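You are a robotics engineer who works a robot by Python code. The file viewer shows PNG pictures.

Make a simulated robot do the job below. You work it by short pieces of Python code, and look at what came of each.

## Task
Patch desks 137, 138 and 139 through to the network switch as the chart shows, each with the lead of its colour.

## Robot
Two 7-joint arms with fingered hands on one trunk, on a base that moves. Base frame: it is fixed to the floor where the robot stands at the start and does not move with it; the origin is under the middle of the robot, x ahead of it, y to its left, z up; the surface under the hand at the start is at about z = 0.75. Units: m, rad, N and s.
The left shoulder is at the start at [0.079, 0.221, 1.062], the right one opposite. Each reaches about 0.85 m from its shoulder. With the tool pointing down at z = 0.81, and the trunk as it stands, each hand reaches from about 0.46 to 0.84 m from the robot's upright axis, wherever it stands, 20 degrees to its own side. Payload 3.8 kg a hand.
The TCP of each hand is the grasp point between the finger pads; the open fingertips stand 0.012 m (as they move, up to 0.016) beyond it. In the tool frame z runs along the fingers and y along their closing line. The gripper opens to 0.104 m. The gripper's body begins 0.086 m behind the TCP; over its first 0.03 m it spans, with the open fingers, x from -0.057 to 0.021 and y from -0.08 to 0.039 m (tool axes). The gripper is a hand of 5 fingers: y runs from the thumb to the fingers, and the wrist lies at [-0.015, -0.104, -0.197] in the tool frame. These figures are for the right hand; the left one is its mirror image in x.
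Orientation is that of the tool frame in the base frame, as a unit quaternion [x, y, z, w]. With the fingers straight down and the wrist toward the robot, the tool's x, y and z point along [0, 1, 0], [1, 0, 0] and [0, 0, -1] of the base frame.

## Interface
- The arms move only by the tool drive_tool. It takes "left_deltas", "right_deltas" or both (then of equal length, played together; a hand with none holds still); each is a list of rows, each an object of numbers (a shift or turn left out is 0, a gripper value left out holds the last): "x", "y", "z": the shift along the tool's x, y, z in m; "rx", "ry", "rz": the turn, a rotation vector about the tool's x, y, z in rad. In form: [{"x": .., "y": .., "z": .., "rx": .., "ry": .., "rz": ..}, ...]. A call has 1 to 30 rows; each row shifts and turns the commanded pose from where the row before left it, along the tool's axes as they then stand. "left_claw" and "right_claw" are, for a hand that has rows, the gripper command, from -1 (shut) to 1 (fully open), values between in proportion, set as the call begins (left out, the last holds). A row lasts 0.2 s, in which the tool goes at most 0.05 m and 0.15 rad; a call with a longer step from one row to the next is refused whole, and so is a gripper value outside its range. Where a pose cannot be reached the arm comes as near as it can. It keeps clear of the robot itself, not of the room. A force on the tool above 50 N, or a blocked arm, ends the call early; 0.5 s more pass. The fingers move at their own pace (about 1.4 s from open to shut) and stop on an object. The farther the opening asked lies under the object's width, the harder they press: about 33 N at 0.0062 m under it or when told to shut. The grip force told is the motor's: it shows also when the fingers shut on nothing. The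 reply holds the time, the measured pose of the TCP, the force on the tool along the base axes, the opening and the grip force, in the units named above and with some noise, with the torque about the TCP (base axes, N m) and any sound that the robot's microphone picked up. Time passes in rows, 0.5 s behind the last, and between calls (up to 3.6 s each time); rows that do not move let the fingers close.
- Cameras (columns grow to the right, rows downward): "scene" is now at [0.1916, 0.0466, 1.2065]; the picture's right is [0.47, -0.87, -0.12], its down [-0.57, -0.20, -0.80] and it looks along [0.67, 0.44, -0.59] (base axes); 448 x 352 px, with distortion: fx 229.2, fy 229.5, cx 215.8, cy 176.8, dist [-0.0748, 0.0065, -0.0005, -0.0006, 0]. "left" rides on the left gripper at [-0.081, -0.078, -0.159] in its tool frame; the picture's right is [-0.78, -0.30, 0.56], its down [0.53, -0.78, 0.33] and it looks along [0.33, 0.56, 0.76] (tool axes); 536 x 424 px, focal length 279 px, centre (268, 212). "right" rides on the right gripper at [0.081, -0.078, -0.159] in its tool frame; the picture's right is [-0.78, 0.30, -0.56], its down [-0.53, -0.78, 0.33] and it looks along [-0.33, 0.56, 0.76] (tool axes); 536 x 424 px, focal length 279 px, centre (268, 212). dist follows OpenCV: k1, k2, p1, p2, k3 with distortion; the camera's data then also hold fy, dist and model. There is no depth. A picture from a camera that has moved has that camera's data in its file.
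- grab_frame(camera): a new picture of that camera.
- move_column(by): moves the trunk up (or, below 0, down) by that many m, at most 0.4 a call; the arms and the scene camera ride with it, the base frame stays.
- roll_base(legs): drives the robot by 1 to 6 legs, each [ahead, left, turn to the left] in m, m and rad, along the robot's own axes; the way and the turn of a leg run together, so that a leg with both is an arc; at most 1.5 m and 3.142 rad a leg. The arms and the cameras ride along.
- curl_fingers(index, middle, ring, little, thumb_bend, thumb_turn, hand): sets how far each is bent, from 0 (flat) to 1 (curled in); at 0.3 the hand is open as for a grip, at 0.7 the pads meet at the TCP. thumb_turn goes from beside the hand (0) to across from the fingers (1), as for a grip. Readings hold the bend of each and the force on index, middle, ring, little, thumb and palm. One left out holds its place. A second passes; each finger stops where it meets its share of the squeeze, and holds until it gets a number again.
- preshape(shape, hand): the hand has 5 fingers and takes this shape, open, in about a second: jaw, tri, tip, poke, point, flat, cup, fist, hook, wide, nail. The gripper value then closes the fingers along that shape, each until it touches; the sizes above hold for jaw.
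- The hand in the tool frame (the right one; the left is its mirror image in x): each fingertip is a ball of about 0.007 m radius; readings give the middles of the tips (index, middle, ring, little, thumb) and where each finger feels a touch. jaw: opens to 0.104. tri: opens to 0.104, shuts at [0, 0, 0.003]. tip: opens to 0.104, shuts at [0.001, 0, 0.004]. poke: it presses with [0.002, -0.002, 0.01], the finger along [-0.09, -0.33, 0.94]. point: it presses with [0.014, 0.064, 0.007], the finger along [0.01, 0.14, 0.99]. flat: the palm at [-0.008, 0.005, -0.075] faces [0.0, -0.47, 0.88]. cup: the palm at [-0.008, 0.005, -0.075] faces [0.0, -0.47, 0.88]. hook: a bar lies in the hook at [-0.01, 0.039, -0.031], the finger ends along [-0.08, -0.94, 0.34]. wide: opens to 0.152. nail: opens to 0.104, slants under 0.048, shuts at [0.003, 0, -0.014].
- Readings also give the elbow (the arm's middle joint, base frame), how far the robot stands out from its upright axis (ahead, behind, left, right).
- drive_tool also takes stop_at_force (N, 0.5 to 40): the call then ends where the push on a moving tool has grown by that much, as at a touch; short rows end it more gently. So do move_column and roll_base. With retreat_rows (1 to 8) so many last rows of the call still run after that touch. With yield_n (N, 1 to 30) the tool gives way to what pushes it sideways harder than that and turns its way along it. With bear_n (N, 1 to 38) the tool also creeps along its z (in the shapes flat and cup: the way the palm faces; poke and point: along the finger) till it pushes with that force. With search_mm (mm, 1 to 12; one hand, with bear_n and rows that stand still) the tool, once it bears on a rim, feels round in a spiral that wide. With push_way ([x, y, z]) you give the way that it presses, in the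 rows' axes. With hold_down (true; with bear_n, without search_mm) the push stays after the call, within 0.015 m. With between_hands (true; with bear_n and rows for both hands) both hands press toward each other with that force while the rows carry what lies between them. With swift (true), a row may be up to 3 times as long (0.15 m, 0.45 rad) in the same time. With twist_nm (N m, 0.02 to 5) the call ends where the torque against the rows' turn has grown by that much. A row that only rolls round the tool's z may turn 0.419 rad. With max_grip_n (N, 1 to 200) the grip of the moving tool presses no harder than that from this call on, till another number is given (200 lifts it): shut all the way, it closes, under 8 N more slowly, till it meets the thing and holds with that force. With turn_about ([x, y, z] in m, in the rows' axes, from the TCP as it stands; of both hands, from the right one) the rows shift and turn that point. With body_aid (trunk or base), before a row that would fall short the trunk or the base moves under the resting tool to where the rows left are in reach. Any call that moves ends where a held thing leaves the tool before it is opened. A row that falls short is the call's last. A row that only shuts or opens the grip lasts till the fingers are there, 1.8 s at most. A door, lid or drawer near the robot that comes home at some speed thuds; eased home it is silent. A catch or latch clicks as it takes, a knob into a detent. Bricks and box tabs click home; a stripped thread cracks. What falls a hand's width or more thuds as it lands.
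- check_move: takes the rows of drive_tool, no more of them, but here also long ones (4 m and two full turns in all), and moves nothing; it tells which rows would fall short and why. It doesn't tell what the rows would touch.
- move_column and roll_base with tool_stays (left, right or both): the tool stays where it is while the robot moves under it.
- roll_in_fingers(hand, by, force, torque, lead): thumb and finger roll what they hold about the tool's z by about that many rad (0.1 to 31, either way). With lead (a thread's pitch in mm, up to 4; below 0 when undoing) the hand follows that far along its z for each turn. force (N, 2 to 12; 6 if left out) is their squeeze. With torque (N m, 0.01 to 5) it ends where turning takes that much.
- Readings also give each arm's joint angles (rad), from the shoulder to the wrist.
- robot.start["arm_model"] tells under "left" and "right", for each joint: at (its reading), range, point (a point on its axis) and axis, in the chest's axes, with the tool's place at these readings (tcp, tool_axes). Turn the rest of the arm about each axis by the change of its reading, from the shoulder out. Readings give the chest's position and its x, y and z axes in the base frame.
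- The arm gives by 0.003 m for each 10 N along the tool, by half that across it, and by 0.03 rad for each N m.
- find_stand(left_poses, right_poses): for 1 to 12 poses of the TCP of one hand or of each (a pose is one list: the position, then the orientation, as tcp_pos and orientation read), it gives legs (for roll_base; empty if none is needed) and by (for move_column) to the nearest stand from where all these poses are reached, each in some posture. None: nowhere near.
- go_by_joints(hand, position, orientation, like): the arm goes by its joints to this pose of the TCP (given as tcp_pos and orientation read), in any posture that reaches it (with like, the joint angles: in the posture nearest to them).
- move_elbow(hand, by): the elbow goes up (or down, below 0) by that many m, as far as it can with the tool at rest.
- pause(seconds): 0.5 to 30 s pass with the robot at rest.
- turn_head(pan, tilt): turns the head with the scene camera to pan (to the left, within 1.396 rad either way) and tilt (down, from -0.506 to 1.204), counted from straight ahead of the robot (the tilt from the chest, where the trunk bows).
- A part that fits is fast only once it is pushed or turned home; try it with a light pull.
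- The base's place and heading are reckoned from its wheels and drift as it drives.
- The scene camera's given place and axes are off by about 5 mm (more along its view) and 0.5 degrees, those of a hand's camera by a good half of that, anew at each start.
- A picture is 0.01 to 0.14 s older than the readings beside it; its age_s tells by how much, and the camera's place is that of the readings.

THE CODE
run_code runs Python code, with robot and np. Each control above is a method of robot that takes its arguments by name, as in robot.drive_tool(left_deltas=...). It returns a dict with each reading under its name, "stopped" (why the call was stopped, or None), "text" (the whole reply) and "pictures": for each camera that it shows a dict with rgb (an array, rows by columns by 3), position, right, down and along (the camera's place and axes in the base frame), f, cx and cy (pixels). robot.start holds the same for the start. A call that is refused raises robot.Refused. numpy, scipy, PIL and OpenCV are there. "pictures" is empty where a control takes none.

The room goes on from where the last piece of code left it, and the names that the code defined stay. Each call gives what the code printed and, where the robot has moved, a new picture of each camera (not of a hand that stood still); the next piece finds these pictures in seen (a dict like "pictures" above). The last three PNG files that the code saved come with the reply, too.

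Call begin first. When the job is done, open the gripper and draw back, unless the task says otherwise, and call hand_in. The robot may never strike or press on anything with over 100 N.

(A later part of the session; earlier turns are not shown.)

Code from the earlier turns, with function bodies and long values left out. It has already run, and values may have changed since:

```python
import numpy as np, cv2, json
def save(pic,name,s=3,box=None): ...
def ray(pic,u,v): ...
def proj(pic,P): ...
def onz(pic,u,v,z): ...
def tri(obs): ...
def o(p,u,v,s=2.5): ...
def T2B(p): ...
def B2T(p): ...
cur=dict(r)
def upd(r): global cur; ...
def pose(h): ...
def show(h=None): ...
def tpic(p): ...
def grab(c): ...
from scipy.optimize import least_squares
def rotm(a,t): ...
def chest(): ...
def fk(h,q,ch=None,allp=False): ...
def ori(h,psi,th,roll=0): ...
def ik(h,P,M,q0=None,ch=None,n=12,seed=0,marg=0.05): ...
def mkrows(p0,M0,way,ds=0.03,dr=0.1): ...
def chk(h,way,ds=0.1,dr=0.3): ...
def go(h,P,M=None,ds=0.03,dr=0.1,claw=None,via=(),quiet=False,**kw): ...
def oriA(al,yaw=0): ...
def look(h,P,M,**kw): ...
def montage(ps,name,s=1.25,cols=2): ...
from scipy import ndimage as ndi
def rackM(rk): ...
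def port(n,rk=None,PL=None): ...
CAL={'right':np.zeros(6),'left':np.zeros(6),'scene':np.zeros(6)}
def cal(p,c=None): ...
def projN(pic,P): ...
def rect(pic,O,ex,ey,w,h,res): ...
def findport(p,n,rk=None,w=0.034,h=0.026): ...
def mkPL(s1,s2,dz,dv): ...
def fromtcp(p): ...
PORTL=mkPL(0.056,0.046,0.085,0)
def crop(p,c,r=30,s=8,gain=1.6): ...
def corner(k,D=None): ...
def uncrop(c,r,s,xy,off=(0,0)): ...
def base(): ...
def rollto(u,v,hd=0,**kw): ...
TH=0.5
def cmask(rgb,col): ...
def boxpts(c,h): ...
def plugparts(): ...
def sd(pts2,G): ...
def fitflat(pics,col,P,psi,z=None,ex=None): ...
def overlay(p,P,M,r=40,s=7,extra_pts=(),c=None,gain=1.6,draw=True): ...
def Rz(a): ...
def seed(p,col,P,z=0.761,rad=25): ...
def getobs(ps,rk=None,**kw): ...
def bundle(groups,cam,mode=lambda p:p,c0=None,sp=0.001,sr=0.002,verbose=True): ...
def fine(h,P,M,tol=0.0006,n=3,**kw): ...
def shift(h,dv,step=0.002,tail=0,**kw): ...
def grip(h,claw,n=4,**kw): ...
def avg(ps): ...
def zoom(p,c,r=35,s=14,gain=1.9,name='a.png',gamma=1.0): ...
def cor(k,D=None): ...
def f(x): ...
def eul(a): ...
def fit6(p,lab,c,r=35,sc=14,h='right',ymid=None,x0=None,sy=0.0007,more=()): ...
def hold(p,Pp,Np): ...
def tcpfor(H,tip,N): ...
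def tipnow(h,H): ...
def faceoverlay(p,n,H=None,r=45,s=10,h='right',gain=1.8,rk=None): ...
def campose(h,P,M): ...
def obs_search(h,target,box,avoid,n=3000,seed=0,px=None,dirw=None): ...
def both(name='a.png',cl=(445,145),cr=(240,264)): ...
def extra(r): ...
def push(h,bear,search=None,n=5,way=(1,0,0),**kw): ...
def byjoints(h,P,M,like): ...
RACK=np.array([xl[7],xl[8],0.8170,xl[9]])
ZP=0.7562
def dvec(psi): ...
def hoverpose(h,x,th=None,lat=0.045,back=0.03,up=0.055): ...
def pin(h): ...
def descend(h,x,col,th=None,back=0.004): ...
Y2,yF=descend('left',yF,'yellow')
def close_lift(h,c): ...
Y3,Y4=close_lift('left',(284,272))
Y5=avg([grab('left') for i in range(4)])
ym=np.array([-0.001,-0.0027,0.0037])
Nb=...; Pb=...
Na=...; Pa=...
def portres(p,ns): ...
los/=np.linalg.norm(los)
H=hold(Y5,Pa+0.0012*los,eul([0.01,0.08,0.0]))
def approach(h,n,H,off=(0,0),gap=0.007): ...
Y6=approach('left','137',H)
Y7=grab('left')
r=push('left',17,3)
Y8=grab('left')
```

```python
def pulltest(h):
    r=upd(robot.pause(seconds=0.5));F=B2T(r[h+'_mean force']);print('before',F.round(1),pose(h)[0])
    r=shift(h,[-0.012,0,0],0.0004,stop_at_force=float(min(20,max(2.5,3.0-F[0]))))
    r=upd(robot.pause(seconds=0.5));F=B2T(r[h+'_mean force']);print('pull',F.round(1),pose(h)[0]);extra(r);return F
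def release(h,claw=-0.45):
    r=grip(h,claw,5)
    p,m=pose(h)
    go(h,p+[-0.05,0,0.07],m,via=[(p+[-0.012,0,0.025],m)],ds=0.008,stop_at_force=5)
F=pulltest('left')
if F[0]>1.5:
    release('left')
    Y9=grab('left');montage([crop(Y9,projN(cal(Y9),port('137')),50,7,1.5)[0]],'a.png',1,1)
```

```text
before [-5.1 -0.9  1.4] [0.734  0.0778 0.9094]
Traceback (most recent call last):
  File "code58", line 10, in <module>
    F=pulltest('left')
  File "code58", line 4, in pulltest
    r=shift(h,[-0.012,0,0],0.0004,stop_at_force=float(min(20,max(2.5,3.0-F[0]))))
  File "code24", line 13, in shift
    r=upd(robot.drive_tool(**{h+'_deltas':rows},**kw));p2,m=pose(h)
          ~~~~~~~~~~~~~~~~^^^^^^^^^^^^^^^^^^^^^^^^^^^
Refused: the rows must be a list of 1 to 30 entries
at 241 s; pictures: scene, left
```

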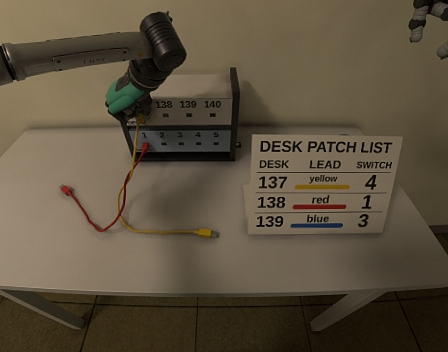

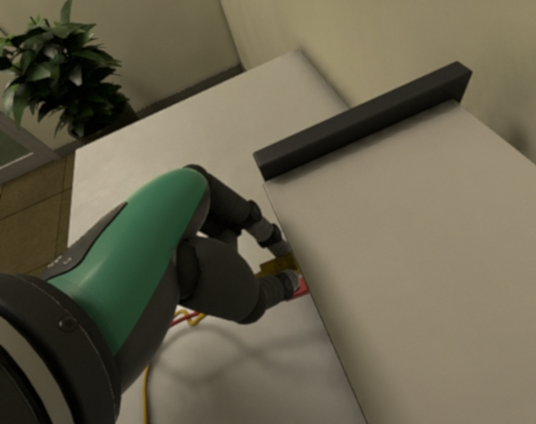

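```python
def pulltest(h):
    for i in range(5):
        r=shift(h,[-0.003,0,0],0.0004,stop_at_force=3)
        r=upd(robot.pause(seconds=0.5));F=B2T(r[h+'_mean force']);print('pull',F.round(1),pose(h)[0]);extra(r)
        if F[0]>2:break
    return F
F=pulltest('left')
if F[0]>1.5:
    release('left')
    Y9=grab('left');montage([crop(Y9,projN(cal(Y9),port('137')),50,7,1.5)[0]],'a.png',1,1)
```

```text
shift [0.7353 0.0786 0.9096] moved [1.3 0.8 0.2] F [-0.8 -1.   1.9] w 0.006 ff [14.4, 0.0, 0.0, 0.1, 14.4, 0.0] stop stopped in row 1 (left hand): the force on the tool changed by as much as was asked; the commanded pose now lies on the row's line, as far along as the tool got
pull [-0.4  0.   2. ] [0.7353 0.0787 0.9094]
shift [0.7365 0.0808 0.9093] moved [ 1.2  2.1 -0.1] F [2.7 0.1 1.8] w 0.0073 ff [14.8, 0.0, 0.0, 0.1, 14.8, 0.0] stop stopped in row 6 (left hand): the force on the tool changed by as much as was asked; the commanded pose now lies on the row's line, as far along as the tool got
pull [2.6 0.2 1.2] [0.7366 0.0809 0.9093]
grip w 0.0309 g 0.1 ff [0.0, 0.0, 0.0, 0.1, 0.0, 0.0] F [0.7 0.1 0.4] p [0.7363 0.0809 0.9088] tips [0.0002, 0.0223, 0.0043] [0.0, -0.0237, 0.0027] None
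go left p [0.6874 0.0797 0.9783] err [ 0.0011 -0.0012 -0.0005] rot err [-0.    -0.002 -0.002] F [ 0.5 -0.2  0.4] w 0.0309 el [0.39 0.23 1.17] stop None
at 251 s; pictures: scene, left, a.png
```

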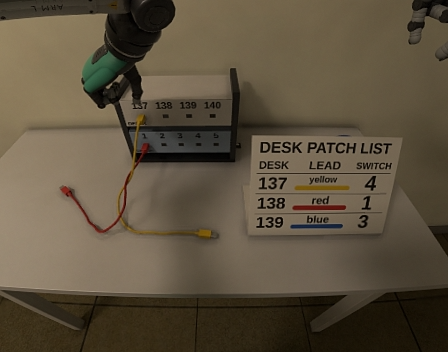

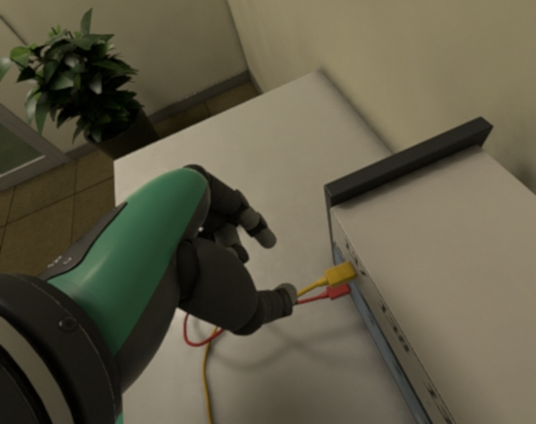

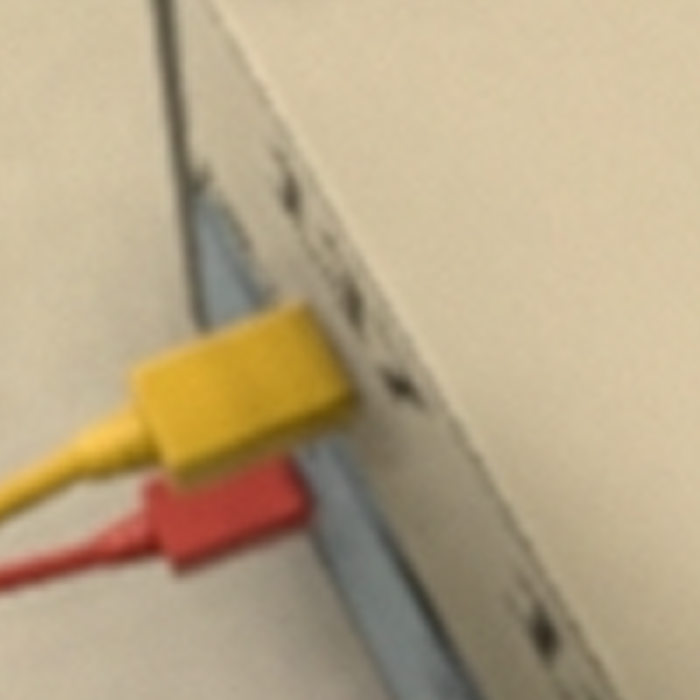

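```python
Z1=look('left',[0.58,0.13,0.97],oriA(0.1,-0.3),via=[([0.62,0.08,1.0],ori('left',-0.7,0.3))])
save(Z1,'a.png',2)
yN=fitflat([Z1],'yellow',seed(Z1,'yellow',[0.52,-0.07,ZP],rad=40),-1.6,ZP);print(yN)
```

```text
go left p [0.5784 0.1294 0.9704] err [-0.0016 -0.0006  0.0004] rot err [-0.004 -0.001  0.004] F [0.1 0.3 0.4] w 0.0309 el [0.22 0.4  1.1 ] stop None
[ 0.515  -0.0597  0.7562 -2.0213]
at 256 s; pictures: scene, left, a.png
```

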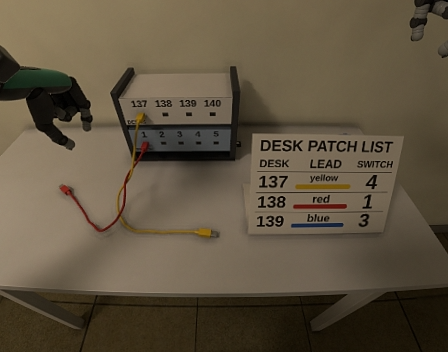

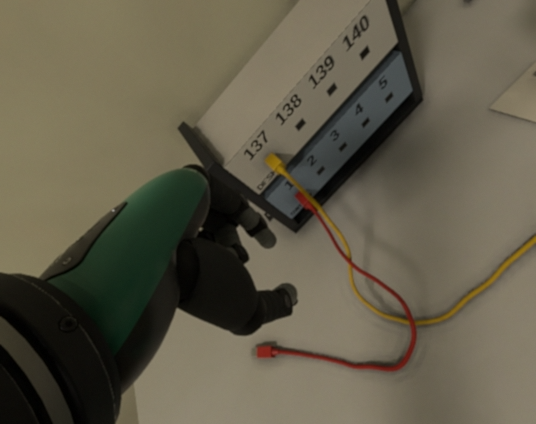

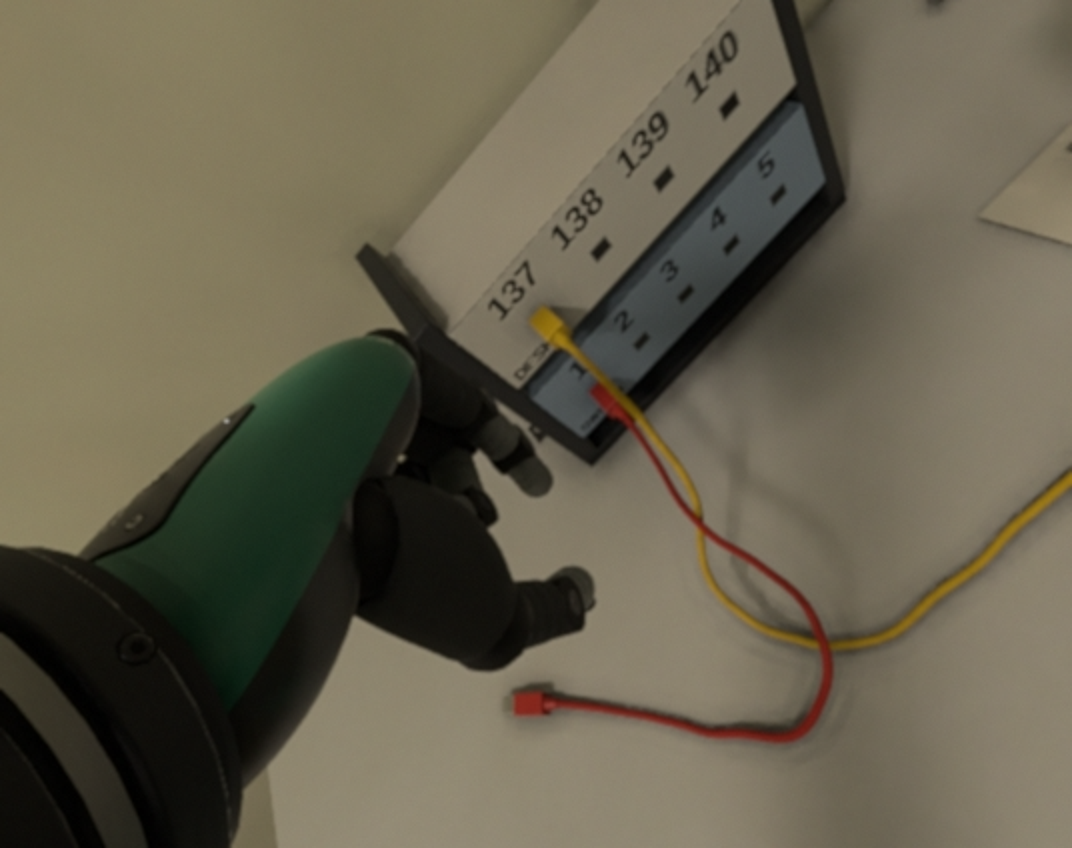

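```python
sc=grab('scene');print(seed(sc,'yellow',[0.52,-0.07,ZP],z=ZP,rad=15))
Ph,Mh=hoverpose('left',np.array([0.52,-0.075,ZP,-1.65]))
way=[([0.54,0.0,0.93],ori('left',-1.6,0.3)),(Ph+[0,0,0.04],Mh),(Ph,Mh)]
c=chk('left',way+[(np.array([0.52,-0.07,0.762]),Mh),([0.59,-0.06,0.78],ori('left',-1.0,TH)),([0.63,-0.02,0.762],ori('left',-0.4,TH))],ds=0.15,dr=0.4)
if 'every row' in c['text']:
    Y1=look('left',*way[-1],via=way[:-1],claw=-0.3)
    yN=fitflat([Y1],'yellow',seed(Y1,'yellow',[0.52,-0.075,ZP],z=ZP),-1.65,ZP);print(yN)
    montage([overlay(Y1,yN[:3],Rz(yN[3]))],'a.png',1,1)
```

```text
[ 0.5267 -0.0728  0.7562]
8 left hand would fall short: row 2, 3 (row 2: joint 4 at its end (1 is at the shoulder); short by 0.031 m and 0.052 rad; another posture of the arm reaches the last pose; with body_aid the robot looks for a place from which the rows are in reach)
left fingertips at the last pose, as now bent (base frame): [[0.586, 0.257, 0.758], [0.554, 0.231, 0.799], [0.536, 0.228, 0.799], [0.522, 0.226, 0.798], [0.586, 0.212, 0.759]]
at 256 s; pictures: scene
```

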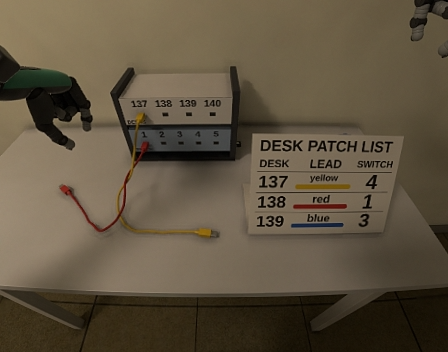

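```python
Ph,Mh=hoverpose('left',np.array([0.524,-0.073,ZP,-1.65]),lat=0.008,back=0.035,up=0.04)
way=[([0.57,-0.01,0.90],ori('left',-1.6,0.3)),(Ph+[0.02,0,0.04],Mh),(Ph,Mh)]
c=chk('left',way+[(np.array([0.52,-0.07,0.762]),Mh),([0.59,-0.06,0.78],ori('left',-1.0,TH)),([0.63,-0.02,0.762],ori('left',-0.4,TH))],ds=0.15,dr=0.4)
if 'every row' in c['text']:
    Y1=look('left',*way[-1],via=way[:-1],claw=-0.3)
    yN=fitflat([Y1],'yellow',seed(Y1,'yellow',[0.52,-0.075,ZP],z=ZP),-1.65,ZP);print(yN)
    montage([overlay(Y1,yN[:3],Rz(yN[3]))],'a.png',1,1)
```

```text
9 every row is in reach
left fingertips at the last pose, as now bent (base frame): [[0.586, 0.257, 0.758], [0.554, 0.231, 0.799], [0.536, 0.227, 0.799], [0.522, 0.226, 0.798], [0.586, 0.212, 0.759]]
go left p [ 0.5203 -0.0374  0.7976] err [0.0015 0.0001 0.0014] rot err [ 0.005  0.002 -0.002] F [-0.1  0.2 -0.6] w 0.0375 el [0.31 0.37 1.07] stop None
[ 0.5204 -0.0792  0.7562 -1.6678]
at 259 s; pictures: scene, left, a.png
```

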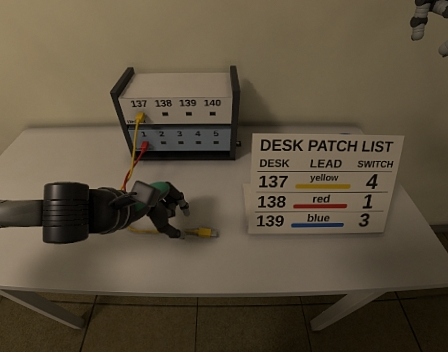

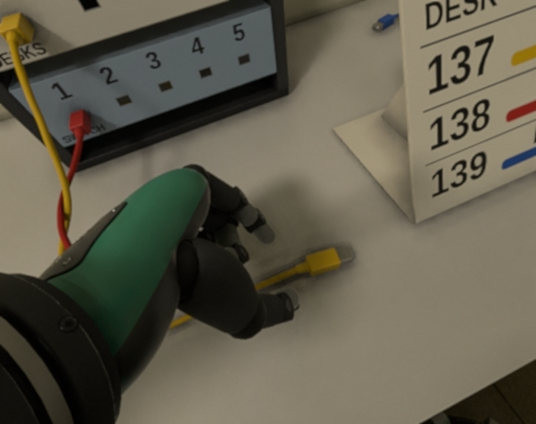

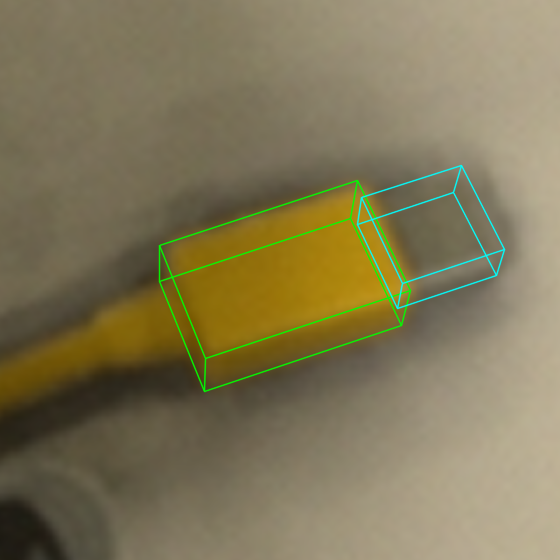

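```python
Y2,yN=descend('left',yN,'yellow')
grip('left',-1,8,max_grip_n=6);grip('left',-1,3,max_grip_n=14)
shift('left',[0,0,0.012],0.004)
go('left',[0.645,-0.035,0.772],ori('left',-0.45,TH),via=[([0.59,-0.065,0.775],ori('left',-1.1,TH))],ds=0.01,dr=0.06,stop_at_force=5)
r=shift('left',[0,0,-0.014],0.001,stop_at_force=2)
grip('left',-0.3,5)
p,m=pose('left')
go('left',p+[-0.02,0.01,0.06],m,via=[(p+[0,0,0.025],m)],ds=0.01)
Z2=grab('left');save(Z2,'a.png',2)
```

```text
go left p [ 0.5212 -0.0733  0.7804] err [-0.0003 -0.0003 -0.0001] rot err [-0.002 -0.002  0.005] F [ 0.   0.  -0.6] w 0.0375 el [0.34 0.34 1.06] stop None
fine [ 0.5227 -0.0727  0.779 ] err [1.2 0.3 0.5] rot [-0.001 -0.001 -0.002] F [0.  0.3 0. ]
shift [ 0.5205 -0.0729  0.7673] moved [ -2.2  -0.2 -11.7] F [-0.2  0.4 -0.4] w 0.0375 ff [0.0, 0.1, 0.1, 0.0, 0.1, 0.0] stop None
refit [ 0.5194 -0.0798  0.7562 -1.6684]
fine [ 0.5205 -0.0729  0.7673] err [-0.   0.7  0. ] rot [-0.001 -0.001 -0.002] F [-0.2  0.4 -0.4]
shift [ 0.5212 -0.0729  0.7632] moved [ 0.8 -0.  -4.1] F [-0.3  0.3  2.5] w 0.0378 ff [0.1, 0.1, 0.1, 0.1, 1.2, 0.0] stop stopped in row 9 (left hand): the force on the tool changed by as much as was asked; the commanded pose now lies on the row's line, as far along as the tool got
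[None, None, None, None, [0.0054, -0.0268, 0.0111]]
refit [ 0.5202 -0.0796  0.7562 -1.6807] pinch in plug frame [-4.4 -0.2  4.3]
grip w 0.0125 g 2.8 ff [2.5, 0.0, 0.1, 0.0, 2.5, 0.0] F [-0.1  0.1  1.1] p [ 0.5218 -0.0737  0.7615] tips [-0.0002, 0.0131, 0.0039] [-0.0003, -0.0144, 0.0028] None
grip w 0.0139 g 6.1 ff [5.3, 0.1, 0.0, 0.1, 5.2, 0.0] F [ 0.1  0.2 -0.1] p [ 0.5218 -0.0737  0.7615] tips [-0.0002, 0.0131, 0.0039] [-0.0009, -0.0129, 0.0019] None
shift [ 0.5221 -0.0737  0.7742] moved [ 0.4  0.1 12.7] F [-1.4  0.2  0.4] w 0.0015 ff [0.0, 0.1, 0.1, 0.0, 0.0, 0.0] stop stopped in row 4 (left hand): the held thing left the tool; the commanded pose is now the measured one
go left p [ 0.6459 -0.034   0.7733] err [0.0009 0.001  0.0013] rot err [-0.005  0.001 -0.003] F [-0.4 -0.2  0.7] w 0.0 el [0.42 0.23 1.01] stop None
shift [ 0.6441 -0.0345  0.7633] moved [ -1.9  -0.5 -10. ] F [-1.1 -0.2  1.6] w 0.0 ff [0.0, 0.1, 0.0, 0.0, 0.0, 0.1] stop stopped in row 15 (left hand): the force on the tool changed by as much as was asked; the commanded pose now lies on the row's line, as far along as the tool got
grip w 0.0367 g 0.1 ff [0.0, 0.0, 0.1, 0.0, 0.0, 0.1] F [ 0.1 -0.2  0.3] p [ 0.6435 -0.0347  0.7632] tips [-0.0002, 0.0251, 0.0044] [-0.0001, -0.0262, 0.003] None
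go left p [ 0.6224 -0.0232  0.8231] err [-0.0012  0.0015 -0.0001] rot err [-0. -0. -0.] F [-0.2 -0.5  1.2] w 0.0367 el [0.41 0.25 1.05] stop None
at 284 s; pictures: scene, left, a.png
```

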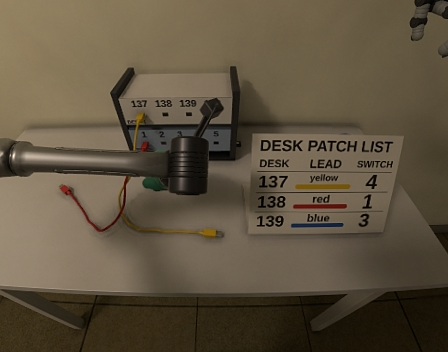

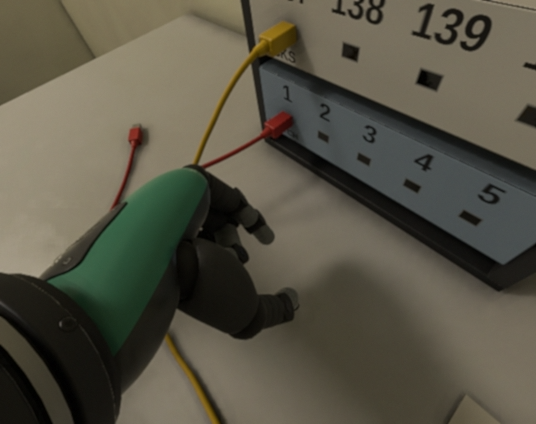

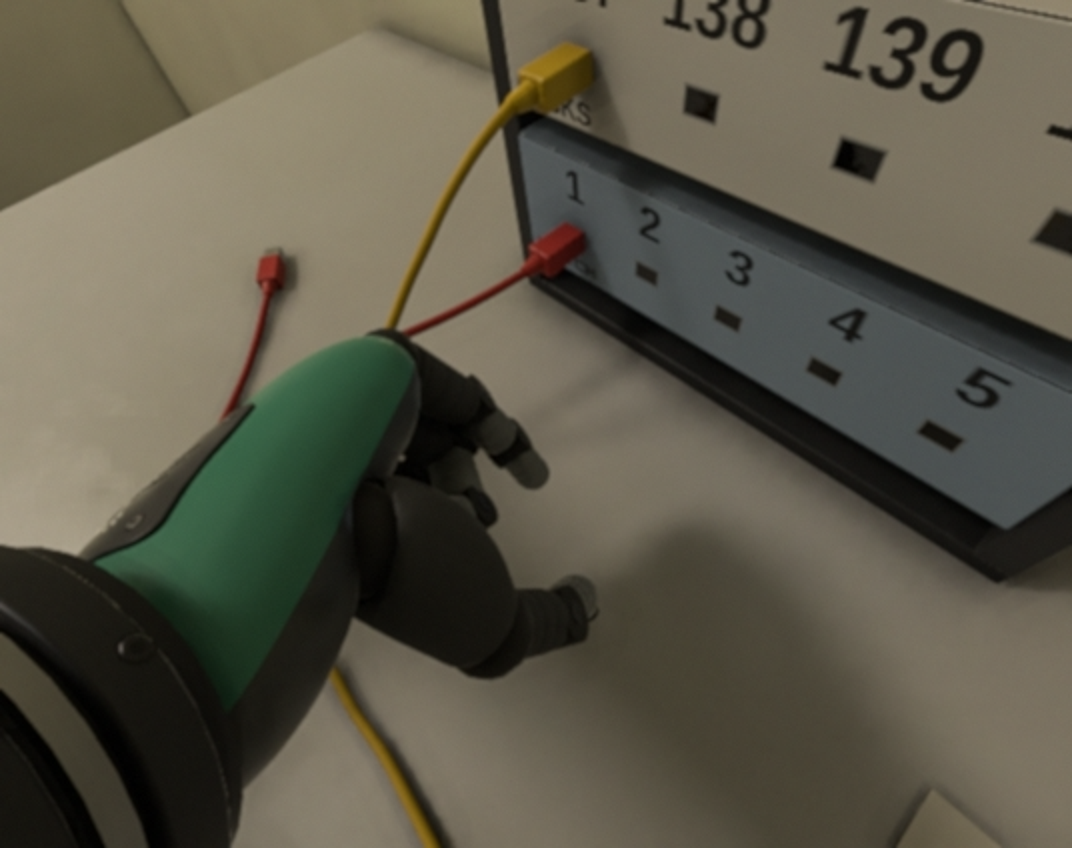

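```python
Ph,Mh=hoverpose('left',np.array([0.522,-0.088,ZP,-1.68]),lat=0.008,back=0.035,up=0.04)
Y1=look('left',Ph,Mh,via=[([0.57,-0.04,0.83],ori('left',-1.2,TH))])
yN=fitflat([Y1],'yellow',seed(Y1,'yellow',[0.52,-0.088,ZP],z=ZP),-1.68,ZP);print(yN)
montage([overlay(Y1,yN[:3],Rz(yN[3]),draw=dr) for dr in(0,1)]+[overlay(Y2,np.array([0.5202,-0.0796,ZP]),Rz(-1.68),draw=dr) for dr in(0,1)],'a.png',1,2)
```

```text
go left p [ 0.5199 -0.0548  0.7951] err [ 0.0021 -0.0025 -0.0011] rot err [-0.001 -0.007  0.007] F [ 0.4 -0.7 -0.3] w 0.0367 el [0.32 0.36 1.06] stop None
[ 0.5198 -0.0887  0.7562 -1.6092]
at 287 s; pictures: scene, left, a.png
```

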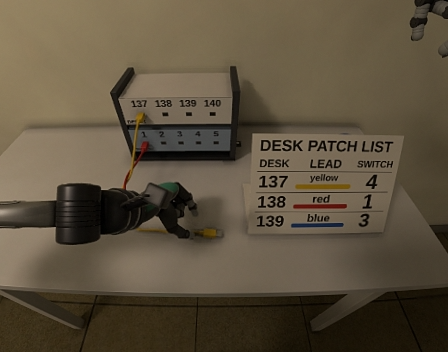

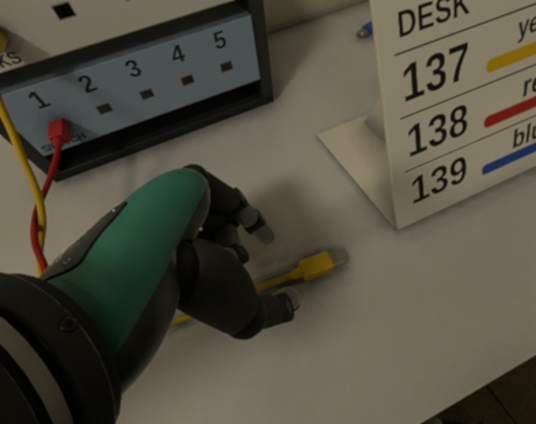

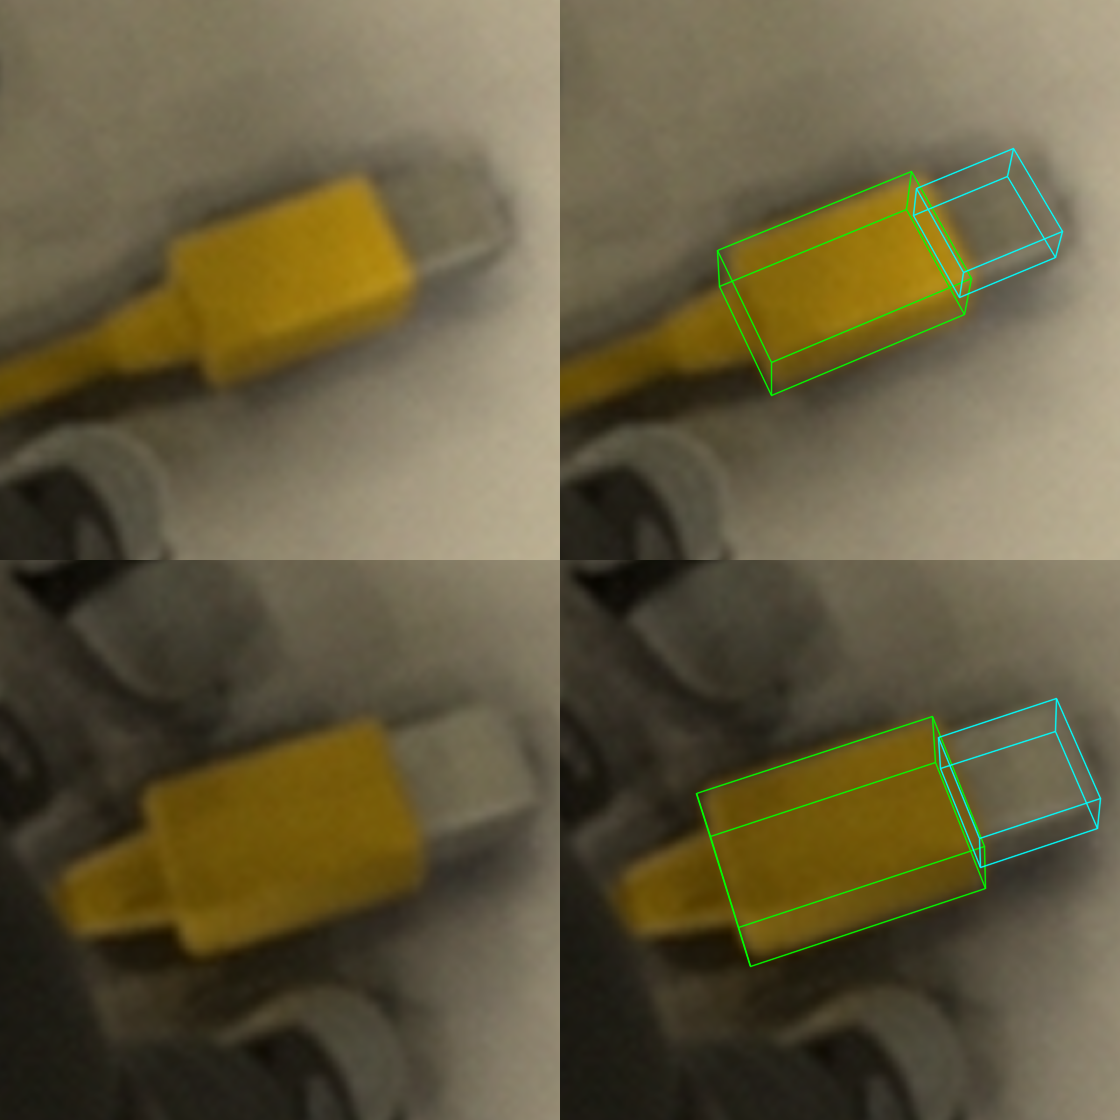

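```python
def down(h): return [float(a) for a in pose(h)[1].T@np.array([0,0,-1.])]
def seat(h,c,bear=3):
    r=upd(robot.drive_tool(**{h+'_deltas':[{}]*4},bear_n=bear,push_way=down(h)));print('bear',pose(h)[0],B2T(r[h+'_mean force']).round(1),r[h+'_finger forces'],r.get(h+'_touch'))
    a=grab(h)
    r=grip(h,-1,6,max_grip_n=6,bear_n=bear,push_way=down(h));print(r.get(h+'_touch'))
    b=grab(h)
    r=grip(h,-1,4,max_grip_n=14);print(r.get(h+'_touch'))
    e=avg([grab(h) for i in range(3)])
    montage([crop(p,c,45,5,1.9)[0] for p in(a,b,e)],'a.png',1,3)
    return e
grip('left',-0.5,3)
Y2,yN=descend('left',yN,'yellow')
Y3=seat('left',(284,272))
```

```text
grip w 0.0235 g 0.1 ff [0.0, 0.0, 0.0, 0.0, 0.0, 0.0] F [-0.1 -0.1  0. ] p [ 0.5201 -0.055   0.7953] tips [-0.0001, 0.0197, 0.0038] [-0.0002, -0.0208, 0.0029] None
go left p [ 0.5196 -0.0798  0.7799] err [-0.0009  0.0026 -0.0006] rot err [ 0.005  0.005 -0.001] F [ 0.1  0.3 -0.1] w 0.0241 el [0.35 0.34 1.04] stop None
fine [ 0.5225 -0.0823  0.7774] err [ 1.9  0.1 -1.1] rot [-0.001 -0.002 -0.005] F [-0.5 -0.8 -0.3]
shift [ 0.5244 -0.0834  0.7682] moved [ 1.9 -1.1 -9.2] F [0.1 0.2 0.4] w 0.0241 ff [0.0, 0.0, 0.1, 0.0, 0.1, 0.0] stop None
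refit [ 0.5206 -0.0897  0.7562 -1.6495]
fine [ 0.5224 -0.084   0.7665] err [ 0.8 -0.6 -1.7] rot [-0.    -0.     0.001] F [ 0.1  0.8 -0.4]
shift [ 0.5206 -0.0826  0.7626] moved [-1.8  1.4 -3.9] F [-0.2 -0.1  2. ] w 0.0252 ff [0.2, 0.0, 0.1, 0.0, 1.2, 0.0] stop stopped in row 11 (left hand): the force on the tool changed by as much as was asked; the commanded pose now lies on the row's line, as far along as the tool got
[None, None, None, None, [0.0047, -0.0235, 0.0114]]
refit [ 0.5192 -0.09    0.7562 -1.627 ] pinch in plug frame [-5.2  0.4  3.7]
bear [ 0.5206 -0.0827  0.7626] [ 0.1 -0.3  2.6] [0.2, 0.1, 0.1, 0.0, 3.4, 0.0] [None, None, None, None, [0.0049, -0.0227, 0.011]]
grip w 0.0102 g 6.5 ff [6.0, 0.0, 0.0, 0.0, 7.1, 0.0] F [-0.7  0.3  2.5] p [ 0.5202 -0.0827  0.7623] tips [-0.0004, 0.0094, 0.0042] [-0.0013, -0.0156, 0.0032] None
[[0.0, 0.0054, 0.0053], None, None, None, [0.0, -0.0114, 0.0051]]
grip w 0.0091 g 14.3 ff [14.1, 0.0, 0.0, 0.0, 16.2, 0.0] F [-0.4 -0.2  2.4] p [ 0.5203 -0.0824  0.7621] tips [-0.0004, 0.0094, 0.0042] [-0.0011, -0.0143, 0.0031] None
[[-0.0014, 0.006, 0.0042], None, None, None, [0.0, -0.0106, 0.0038]]
at 300 s; pictures: scene, left, a.png
```

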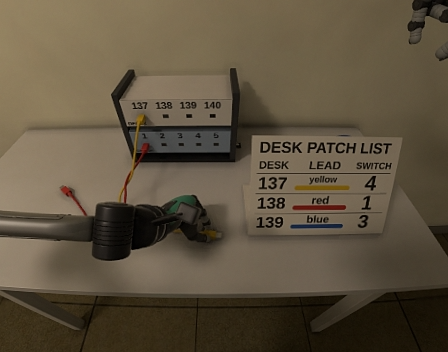

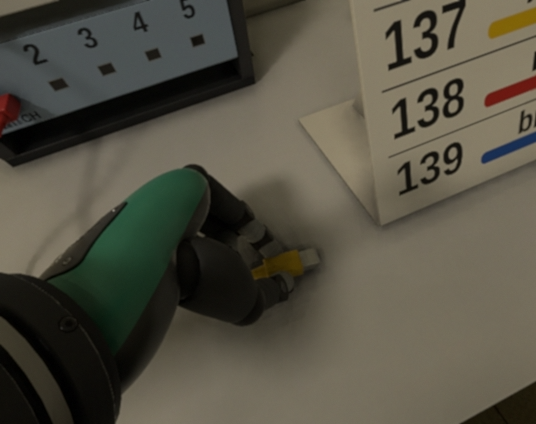

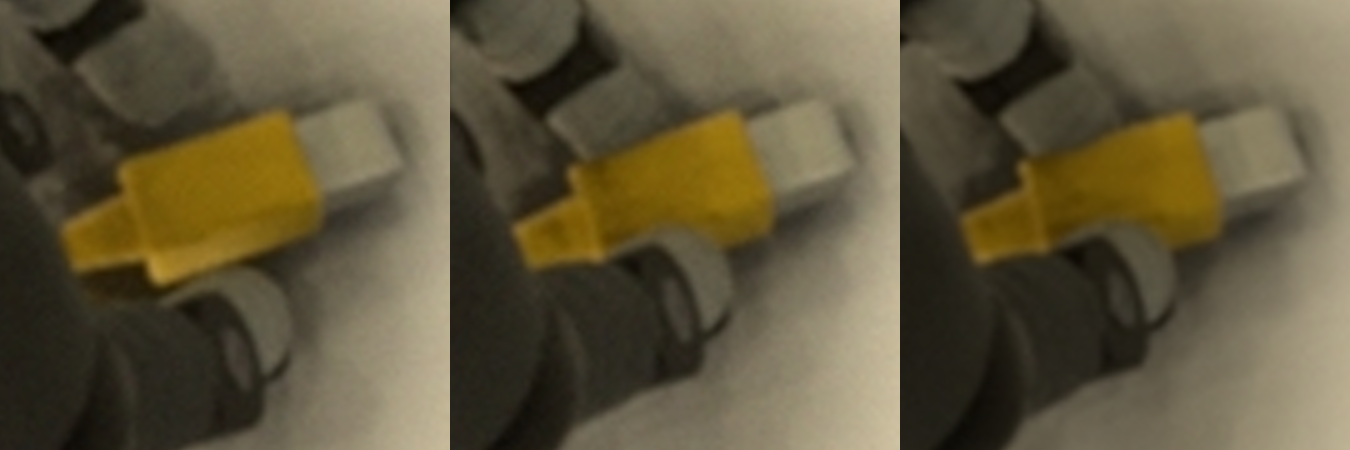

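```python
def held(h): return cur[h+'_width']>0.005 and cur[h+'_finger forces'][0]>2 and not (cur['stopped'] and 'left the tool' in cur['stopped'])
shift('left',[0,0,0.012],0.003,tail=2,max_grip_n=13)
assert held('left')
go('left',[0.645,-0.035,0.772],ori('left',-0.45,TH),via=[([0.59,-0.065,0.775],ori('left',-1.1,TH))],ds=0.01,dr=0.06)
assert held('left')
r=shift('left',[0,0,-0.014],0.001,stop_at_force=2)
grip('left',-0.3,5)
p,m=pose('left')
go('left',p+[-0.02,0.01,0.05],m,via=[(p+[0,0,0.025],m)],ds=0.01)
Z2=grab('left')
```

```text
shift [ 0.5218 -0.0825  0.7734] moved [ 1.5 -0.1 11.3] F [ 0.1 -0.   0.6] w 0.0099 ff [5.6, 0.1, 0.1, 0.1, 5.5, 0.1] stop None
go left p [ 0.6448 -0.0367  0.7736] err [-0.0002 -0.0017  0.0016] rot err [0.004 0.003 0.002] F [ 0.4  0.1 -0.5] w 0.01 el [0.42 0.23 1.01] stop None
shift [ 0.6448 -0.0359  0.7614] moved [  0.    0.8 -12.2] F [-0.1 -0.1  1.2] w 0.0102 ff [7.9, 0.0, 0.0, 0.1, 8.5, 0.0] stop stopped in row 14 (left hand): the force on the tool changed by as much as was asked; the commanded pose now lies on the row's line, as far along as the tool got
grip w 0.0354 g 0.0 ff [0.8, 0.0, 0.0, 0.1, 1.2, 0.0] F [-0.   0.   1.3] p [ 0.645  -0.0356  0.7623] tips [0.0, 0.0253, 0.0046] [0.0004, -0.0267, 0.0028] None
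go left p [ 0.6245 -0.0261  0.8142] err [-0.0005 -0.0005  0.0019] rot err [-0.001 -0.002 -0.   ] F [ 0.  -0.7 -1. ] w 0.0356 el [0.42 0.24 1.04] stop None
at 314 s; pictures: scene, left
```

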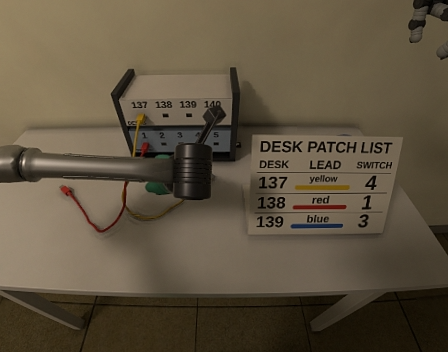

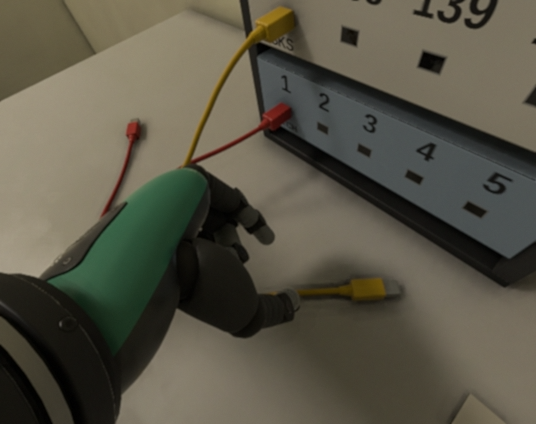

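```python
yN=fitflat([Z2],'yellow',seed(Z2,'yellow',[0.645,-0.055,ZP],z=ZP,rad=50),-0.8,ZP);print(yN)
relN=yN[:3]-RACK[:3]
go('left',[0.62,0.30,1.13],oriA(0.15,0.1),via=[([0.60,-0.02,0.95],ori('left',-0.7,0.4)),([0.60,0.10,1.08],oriA(0.1,0.4))])
rollto(0.09,0.25)
show()
```

```text
[ 0.6749 -0.0773  0.7562 -0.7338]
go left p [0.619  0.3001 1.1283] err [-0.001   0.0001 -0.0017] rot err [-0.005 -0.004 -0.002] F [-0.6 -0.5 -0.8] w 0.0356 el [0.23 0.39 1.11] stop None
base [ 0.0913  0.2395 -0.006 ] None
left p [0.6454 0.632  1.1264] x [-0.082  0.997 -0.005] z [ 0.156  0.008 -0.988] F [0.5 0.1 0.1] w 0.0356 g 0.1 ff [0.1, 0.0, 0.1, 0.0, 0.0, 0.0]
   q [2.25, 1.314, -1.344, 1.707, -1.735, 1.48, -2.681] elbow [0.267 0.732 1.11 ]
right p [ 0.5978 -0.0467  1.1183] x [-0.273  0.962 -0.001] z [ 0.098  0.027 -0.995] F [ 0.5  0.2 -1.2] w 0.0307 g 0.1 ff [0.0, 0.1, 0.1, 0.0, 0.0, 0.1]
   q [2.546, 1.29, -1.651, 1.89, -1.431, 1.388, -2.773] elbow [ 0.251 -0.256  1.133]
   stopped: None t 321.4
at 321 s; pictures: scene, right, left
```

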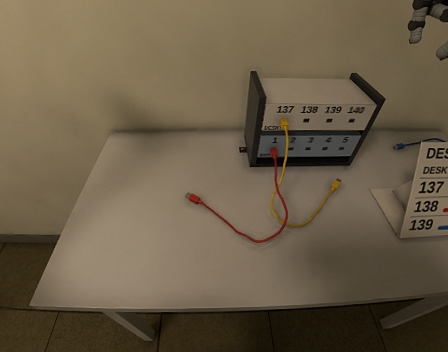

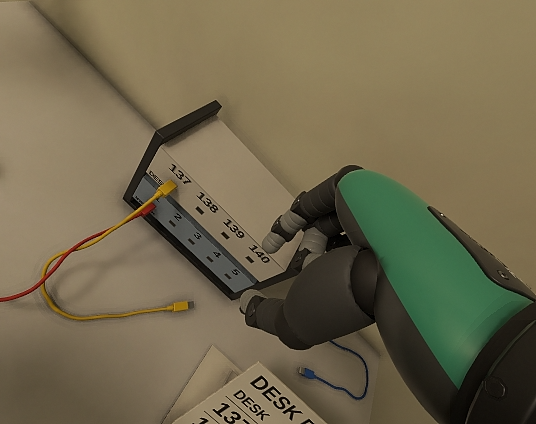

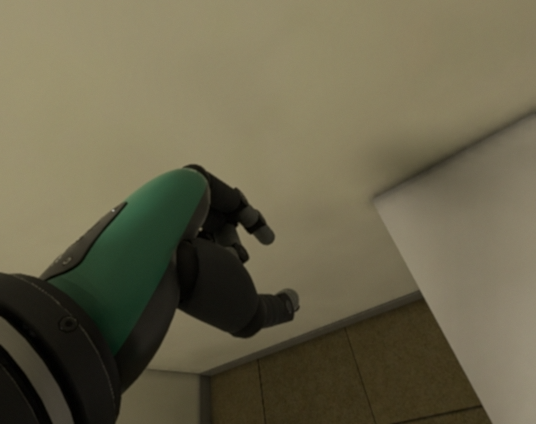

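```python
def reg(ps,ns=None,cam='right',w=0.05,h=0.034):
    global RACK
    for it in range(2):
        ob=[]
        for p in ps:
            for n in (ns or PORTL):
                b=findport(p,n,w=w if it==0 else 0.034,h=h)
                if b:ob.append((p,n,b[0]))
        ids=sorted({p['id'] for p,n,u in ob})
        def f(x):
            rk=np.r_[x[0],x[1],x[2],x[3]];out=[[(x[2]-0.8172)/0.0007]]
            for p,n,uv in ob:
                k=ids.index(p['id']);e=x[4+6*k:10+6*k];out.append((projN(cal(p,CAL[p['cam']]+e),port(n,rk))-uv)/0.3)
            E=x[4:].reshape(-1,6);out+=[E[:,:3].ravel()/0.0008,E[:,3:].ravel()/0.0015]
            return np.concatenate(out)
        s=least_squares(f,np.r_[RACK,np.zeros(6*len(ids))],x_scale=0.001,loss='soft_l1',f_scale=2);RACK=s.x[:4].copy()
    print('RACK',RACK,'n',len(ob),'views',len(ids),'cost',round(s.cost,1),'sig',np.sqrt(np.diag(np.linalg.inv(s.jac.T@s.jac)))[:4])
Q=[grab('right')]
Q.append(look('right',[0.63,-0.03,0.95],ori('right',1.0,0.1),claw=-0.3))
Q.append(look('right',[0.64,-0.06,0.91],ori('right',0.5,0.45)))
Q.append(look('right',[0.63,-0.06,0.88],ori('right',0.0,0.5)))
montage(Q,'a.png',1.2)
print(tri([(cal(Q[0]),214,254)]+[(cal(Q[1]),*projN(cal(Q[1]),port('4')))])[0],port('4'))
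```

```text
go right p [ 0.6321 -0.0315  0.9482] err [ 0.0021 -0.0015 -0.0018] rot err [ 0.002 -0.003 -0.003] F [-0.2  0.6  0.2] w 0.0365 el [ 0.3  -0.24  1.12] stop None
go right p [ 0.6393 -0.0572  0.9115] err [-0.0007  0.0028  0.0015] rot err [0.004 0.004 0.006] F [ 0.8 -0.  -0.4] w 0.0365 el [ 0.27 -0.26  1.1 ] stop None
go right p [ 0.6291 -0.0612  0.8828] err [-0.0009 -0.0012  0.0028] rot err [-0.003 -0.001 -0.004] F [-0.6 -0.5  0.7] w 0.0365 el [ 0.33 -0.22  1.1 ] stop None
[ 0.752  -0.0536  0.8257] [ 0.7504 -0.0539  0.817 ]
at 329 s; pictures: scene, right, a.png
```

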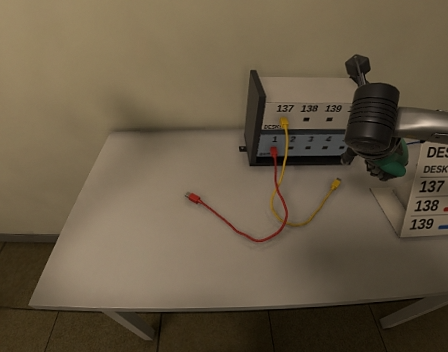

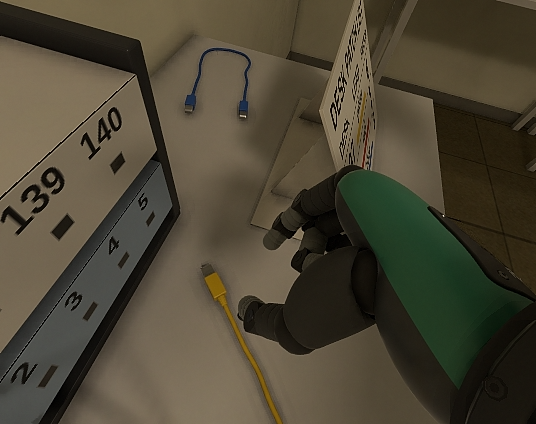

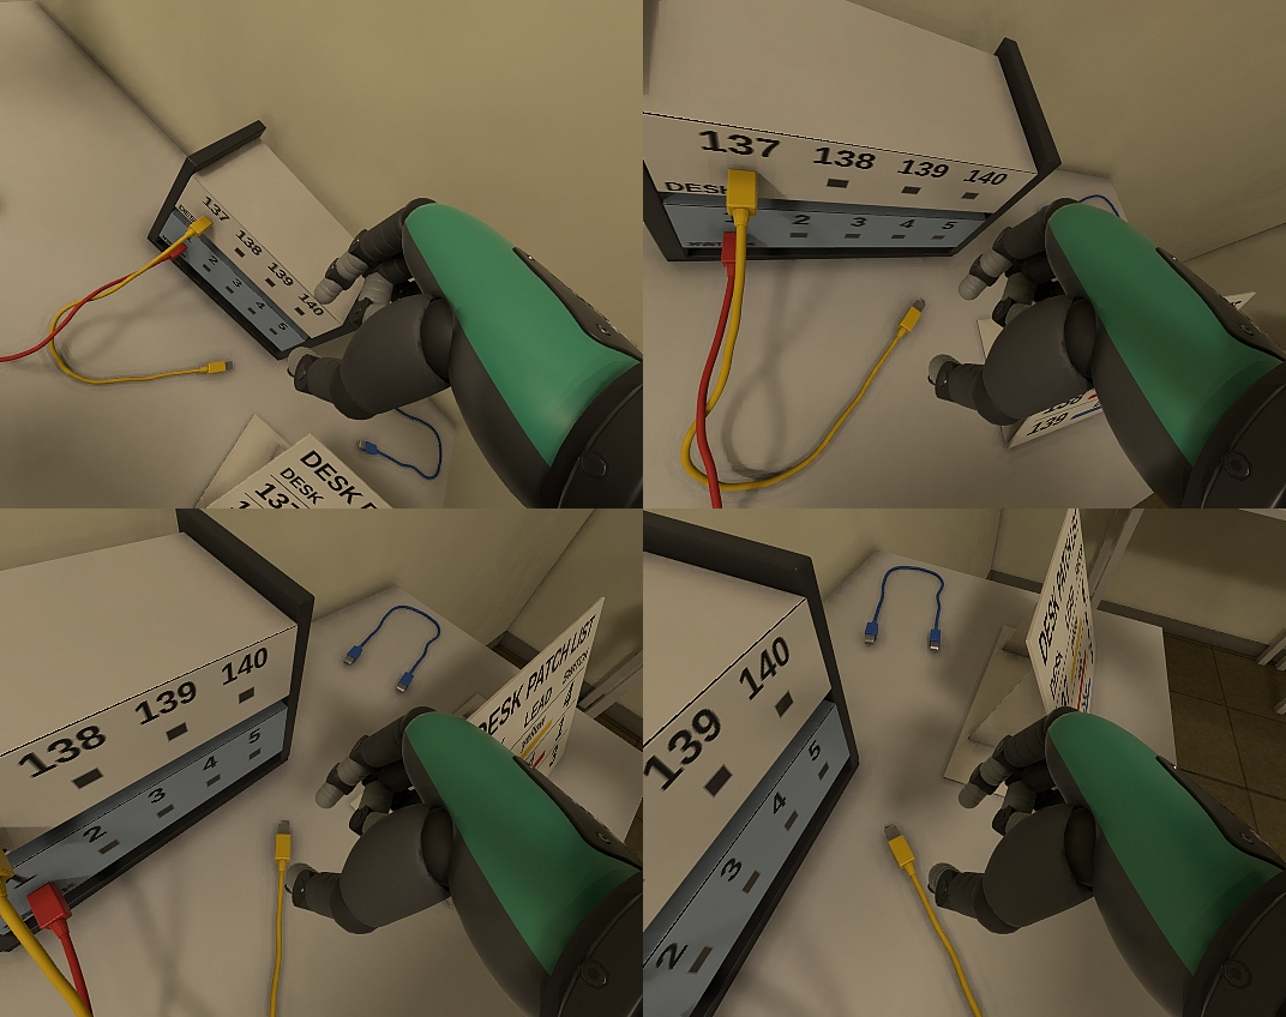

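```python
reg(Q,['138','139','140','2','3','4','5'])
for p in Q[1:]:
    print(fitflat([p],'yellow',seed(p,'yellow',RACK[:3]+relN,z=ZP,rad=25),-0.73,ZP))
yN=fitflat(Q[2:],'yellow',RACK[:3]+relN,-0.73,ZP);print(yN)
# trace cord: rays from the scene camera against the mask of Q[1]
sc=grab('scene');m=cmask(Q[1]['rgb'],'yellow');m0=cmask(Q[0]['rgb'],'yellow')
cord=[]
for yy in range(178,345,18):
    xs=np.arange(40,110);w=m[yy,xs];
    if w.max()<0.5:continue
    xx=(xs*w*(w>0.5)).sum()/(w*(w>0.5)).sum();o_,d_=ray(cal(Q[1]),xx,yy);t=np.linspace(0.1,0.4,600);X=o_+t[:,None]*d_
    uv=projN(cal(Q[0]),X);s=ndi.map_coordinates(m0,[uv[:,1],uv[:,0]],order=1)*(X[:,2]>0.75)*(X[:,1]>0.03)
    if s.max()>0.4: cord.append(X[np.argmax(s)])
cord=np.array(cord);print(cord)
for hd,th in[(-0.73,0.5),(-0.6,0.5),(-0.6,0.42),(-0.5,0.45)]:
    M=ori('right',hd,th);P=np.r_[yN[:2],0.762]-0.006*dvec(hd)[0];w=P+M@[-0.015,-0.104,-0.197];c=P+M@[0.085,-0.085,-0.168]
    print(hd,th,'wrist',w,np.linalg.norm(cord-w,axis=1).min().round(3),'cam',c)
```

```text
RACK [ 0.749  -0.0098  0.8179  0.0135] n 27 views 4 cost 2.9 sig [0.0005 0.0005 0.0004 0.0016]
[ 0.6754 -0.0794  0.7562 -0.7499]
[ 0.675  -0.0792  0.7562 -0.7453]
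[ 0.6769 -0.0795  0.7562 -0.7509]
[ 0.6761 -0.0793  0.7562 -0.7429]
[[0.7027 0.0728 0.9333]
 [0.7131 0.0754 0.8863]
 [0.7    0.0753 0.8826]
 [0.6883 0.0763 0.8754]
 [0.6806 0.0781 0.8545]
 [0.6655 0.0789 0.8572]
 [0.6555 0.0826 0.8393]
 [0.6435 0.085  0.8268]
 [0.6309 0.0887 0.8175]
 [0.6191 0.0958 0.8037]]
-0.73 0.5 wrist [0.6608 0.074  0.9277] 0.042 cam [ 0.7239 -0.008   0.9502]
-0.6 0.5 wrist [0.6411 0.0707 0.9277] 0.062 cam [ 0.7143 -0.0024  0.9502]
-0.6 0.42 wrist [0.6523 0.063  0.9358] 0.051 cam [ 0.7267 -0.0109  0.9501]
-0.5 0.45 wrist [0.6337 0.0624 0.9329] 0.07 cam [ 0.7147 -0.0035  0.9502]
at 329 s; pictures: none, as the robot has not moved
```

```python
hd=-0.58;M=ori('right',hd,0.52);d,l=dvec(hd)
G=yN[:3]-0.004*dvec(yN[3])[0]-M@pin('right');G[2]=0.7625
c=chk('right',[(G+[-0.02,0,0.06],M),(G,M)])
go('right',G+[0,0,0.02],M,via=[(G+[-0.025,0,0.08],M),(G+[-0.005,0,0.04],M)],ds=0.012,stop_at_force=4)
fine('right',G+[0,0,0.016],M,n=2)
shift('right',[0,0,-0.013],0.002,stop_at_force=2.5)
sc=grab('scene');p=grab('right');y=fitflat([p],'yellow',yN[:3],yN[3],ZP);print(y)
shift('right',0.019*l,0.002,stop_at_force=2.5)
p2=grab('right');y=fitflat([p2],'yellow',y[:3]+0.008*l,y[3],ZP);P,M_=pose('right');print(y,(Rz(y[3]).T@(P+M_@pin('right')-y[:3])*1000).round(1))
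montage([crop(p,(252,272),50,5)[0],overlay(p2,y[:3],Rz(y[3]),r=50,s=5)],'a.png',1)
```

```text
3 every row is in reach
right fingertips at the last pose, as now bent (base frame): [[0.642, 0.175, 0.757], [0.614, 0.208, 0.797], [0.597, 0.215, 0.796], [0.584, 0.218, 0.797], [0.65, 0.226, 0.758]]
go right p [ 0.6721 -0.0766  0.7787] err [ 0.0011 -0.0009 -0.0038] rot err [ 0.001  0.    -0.001] F [-0.4 -0.8  0.3] w 0.0365 el [ 0.42 -0.14  1.08] stop None
fine [ 0.6702 -0.0757  0.778 ] err [-0.8 -0.  -0.5] rot [0.    0.    0.001] F [-0.2  0.4  0.7]
shift [ 0.6708 -0.075   0.7665] moved [  0.6   0.7 -11.5] F [0.5 0.2 0. ] w 0.0365 ff [0.0, 0.1, 0.0, 0.0, 0.0, 0.0] stop None
[ 0.6761 -0.0784  0.7562 -0.7595]
shift [ 0.6811 -0.06    0.7653] moved [10.3 15.  -1.2] F [-0.2 -0.5 -0.5] w 0.0365 ff [0.1, 0.1, 0.1, 0.0, 0.0, 0.0] stop None
[ 0.6812 -0.0748  0.7562 -0.7126] [-7.5 12.   6.4]
at 339 s; pictures: scene, right, a.png
```

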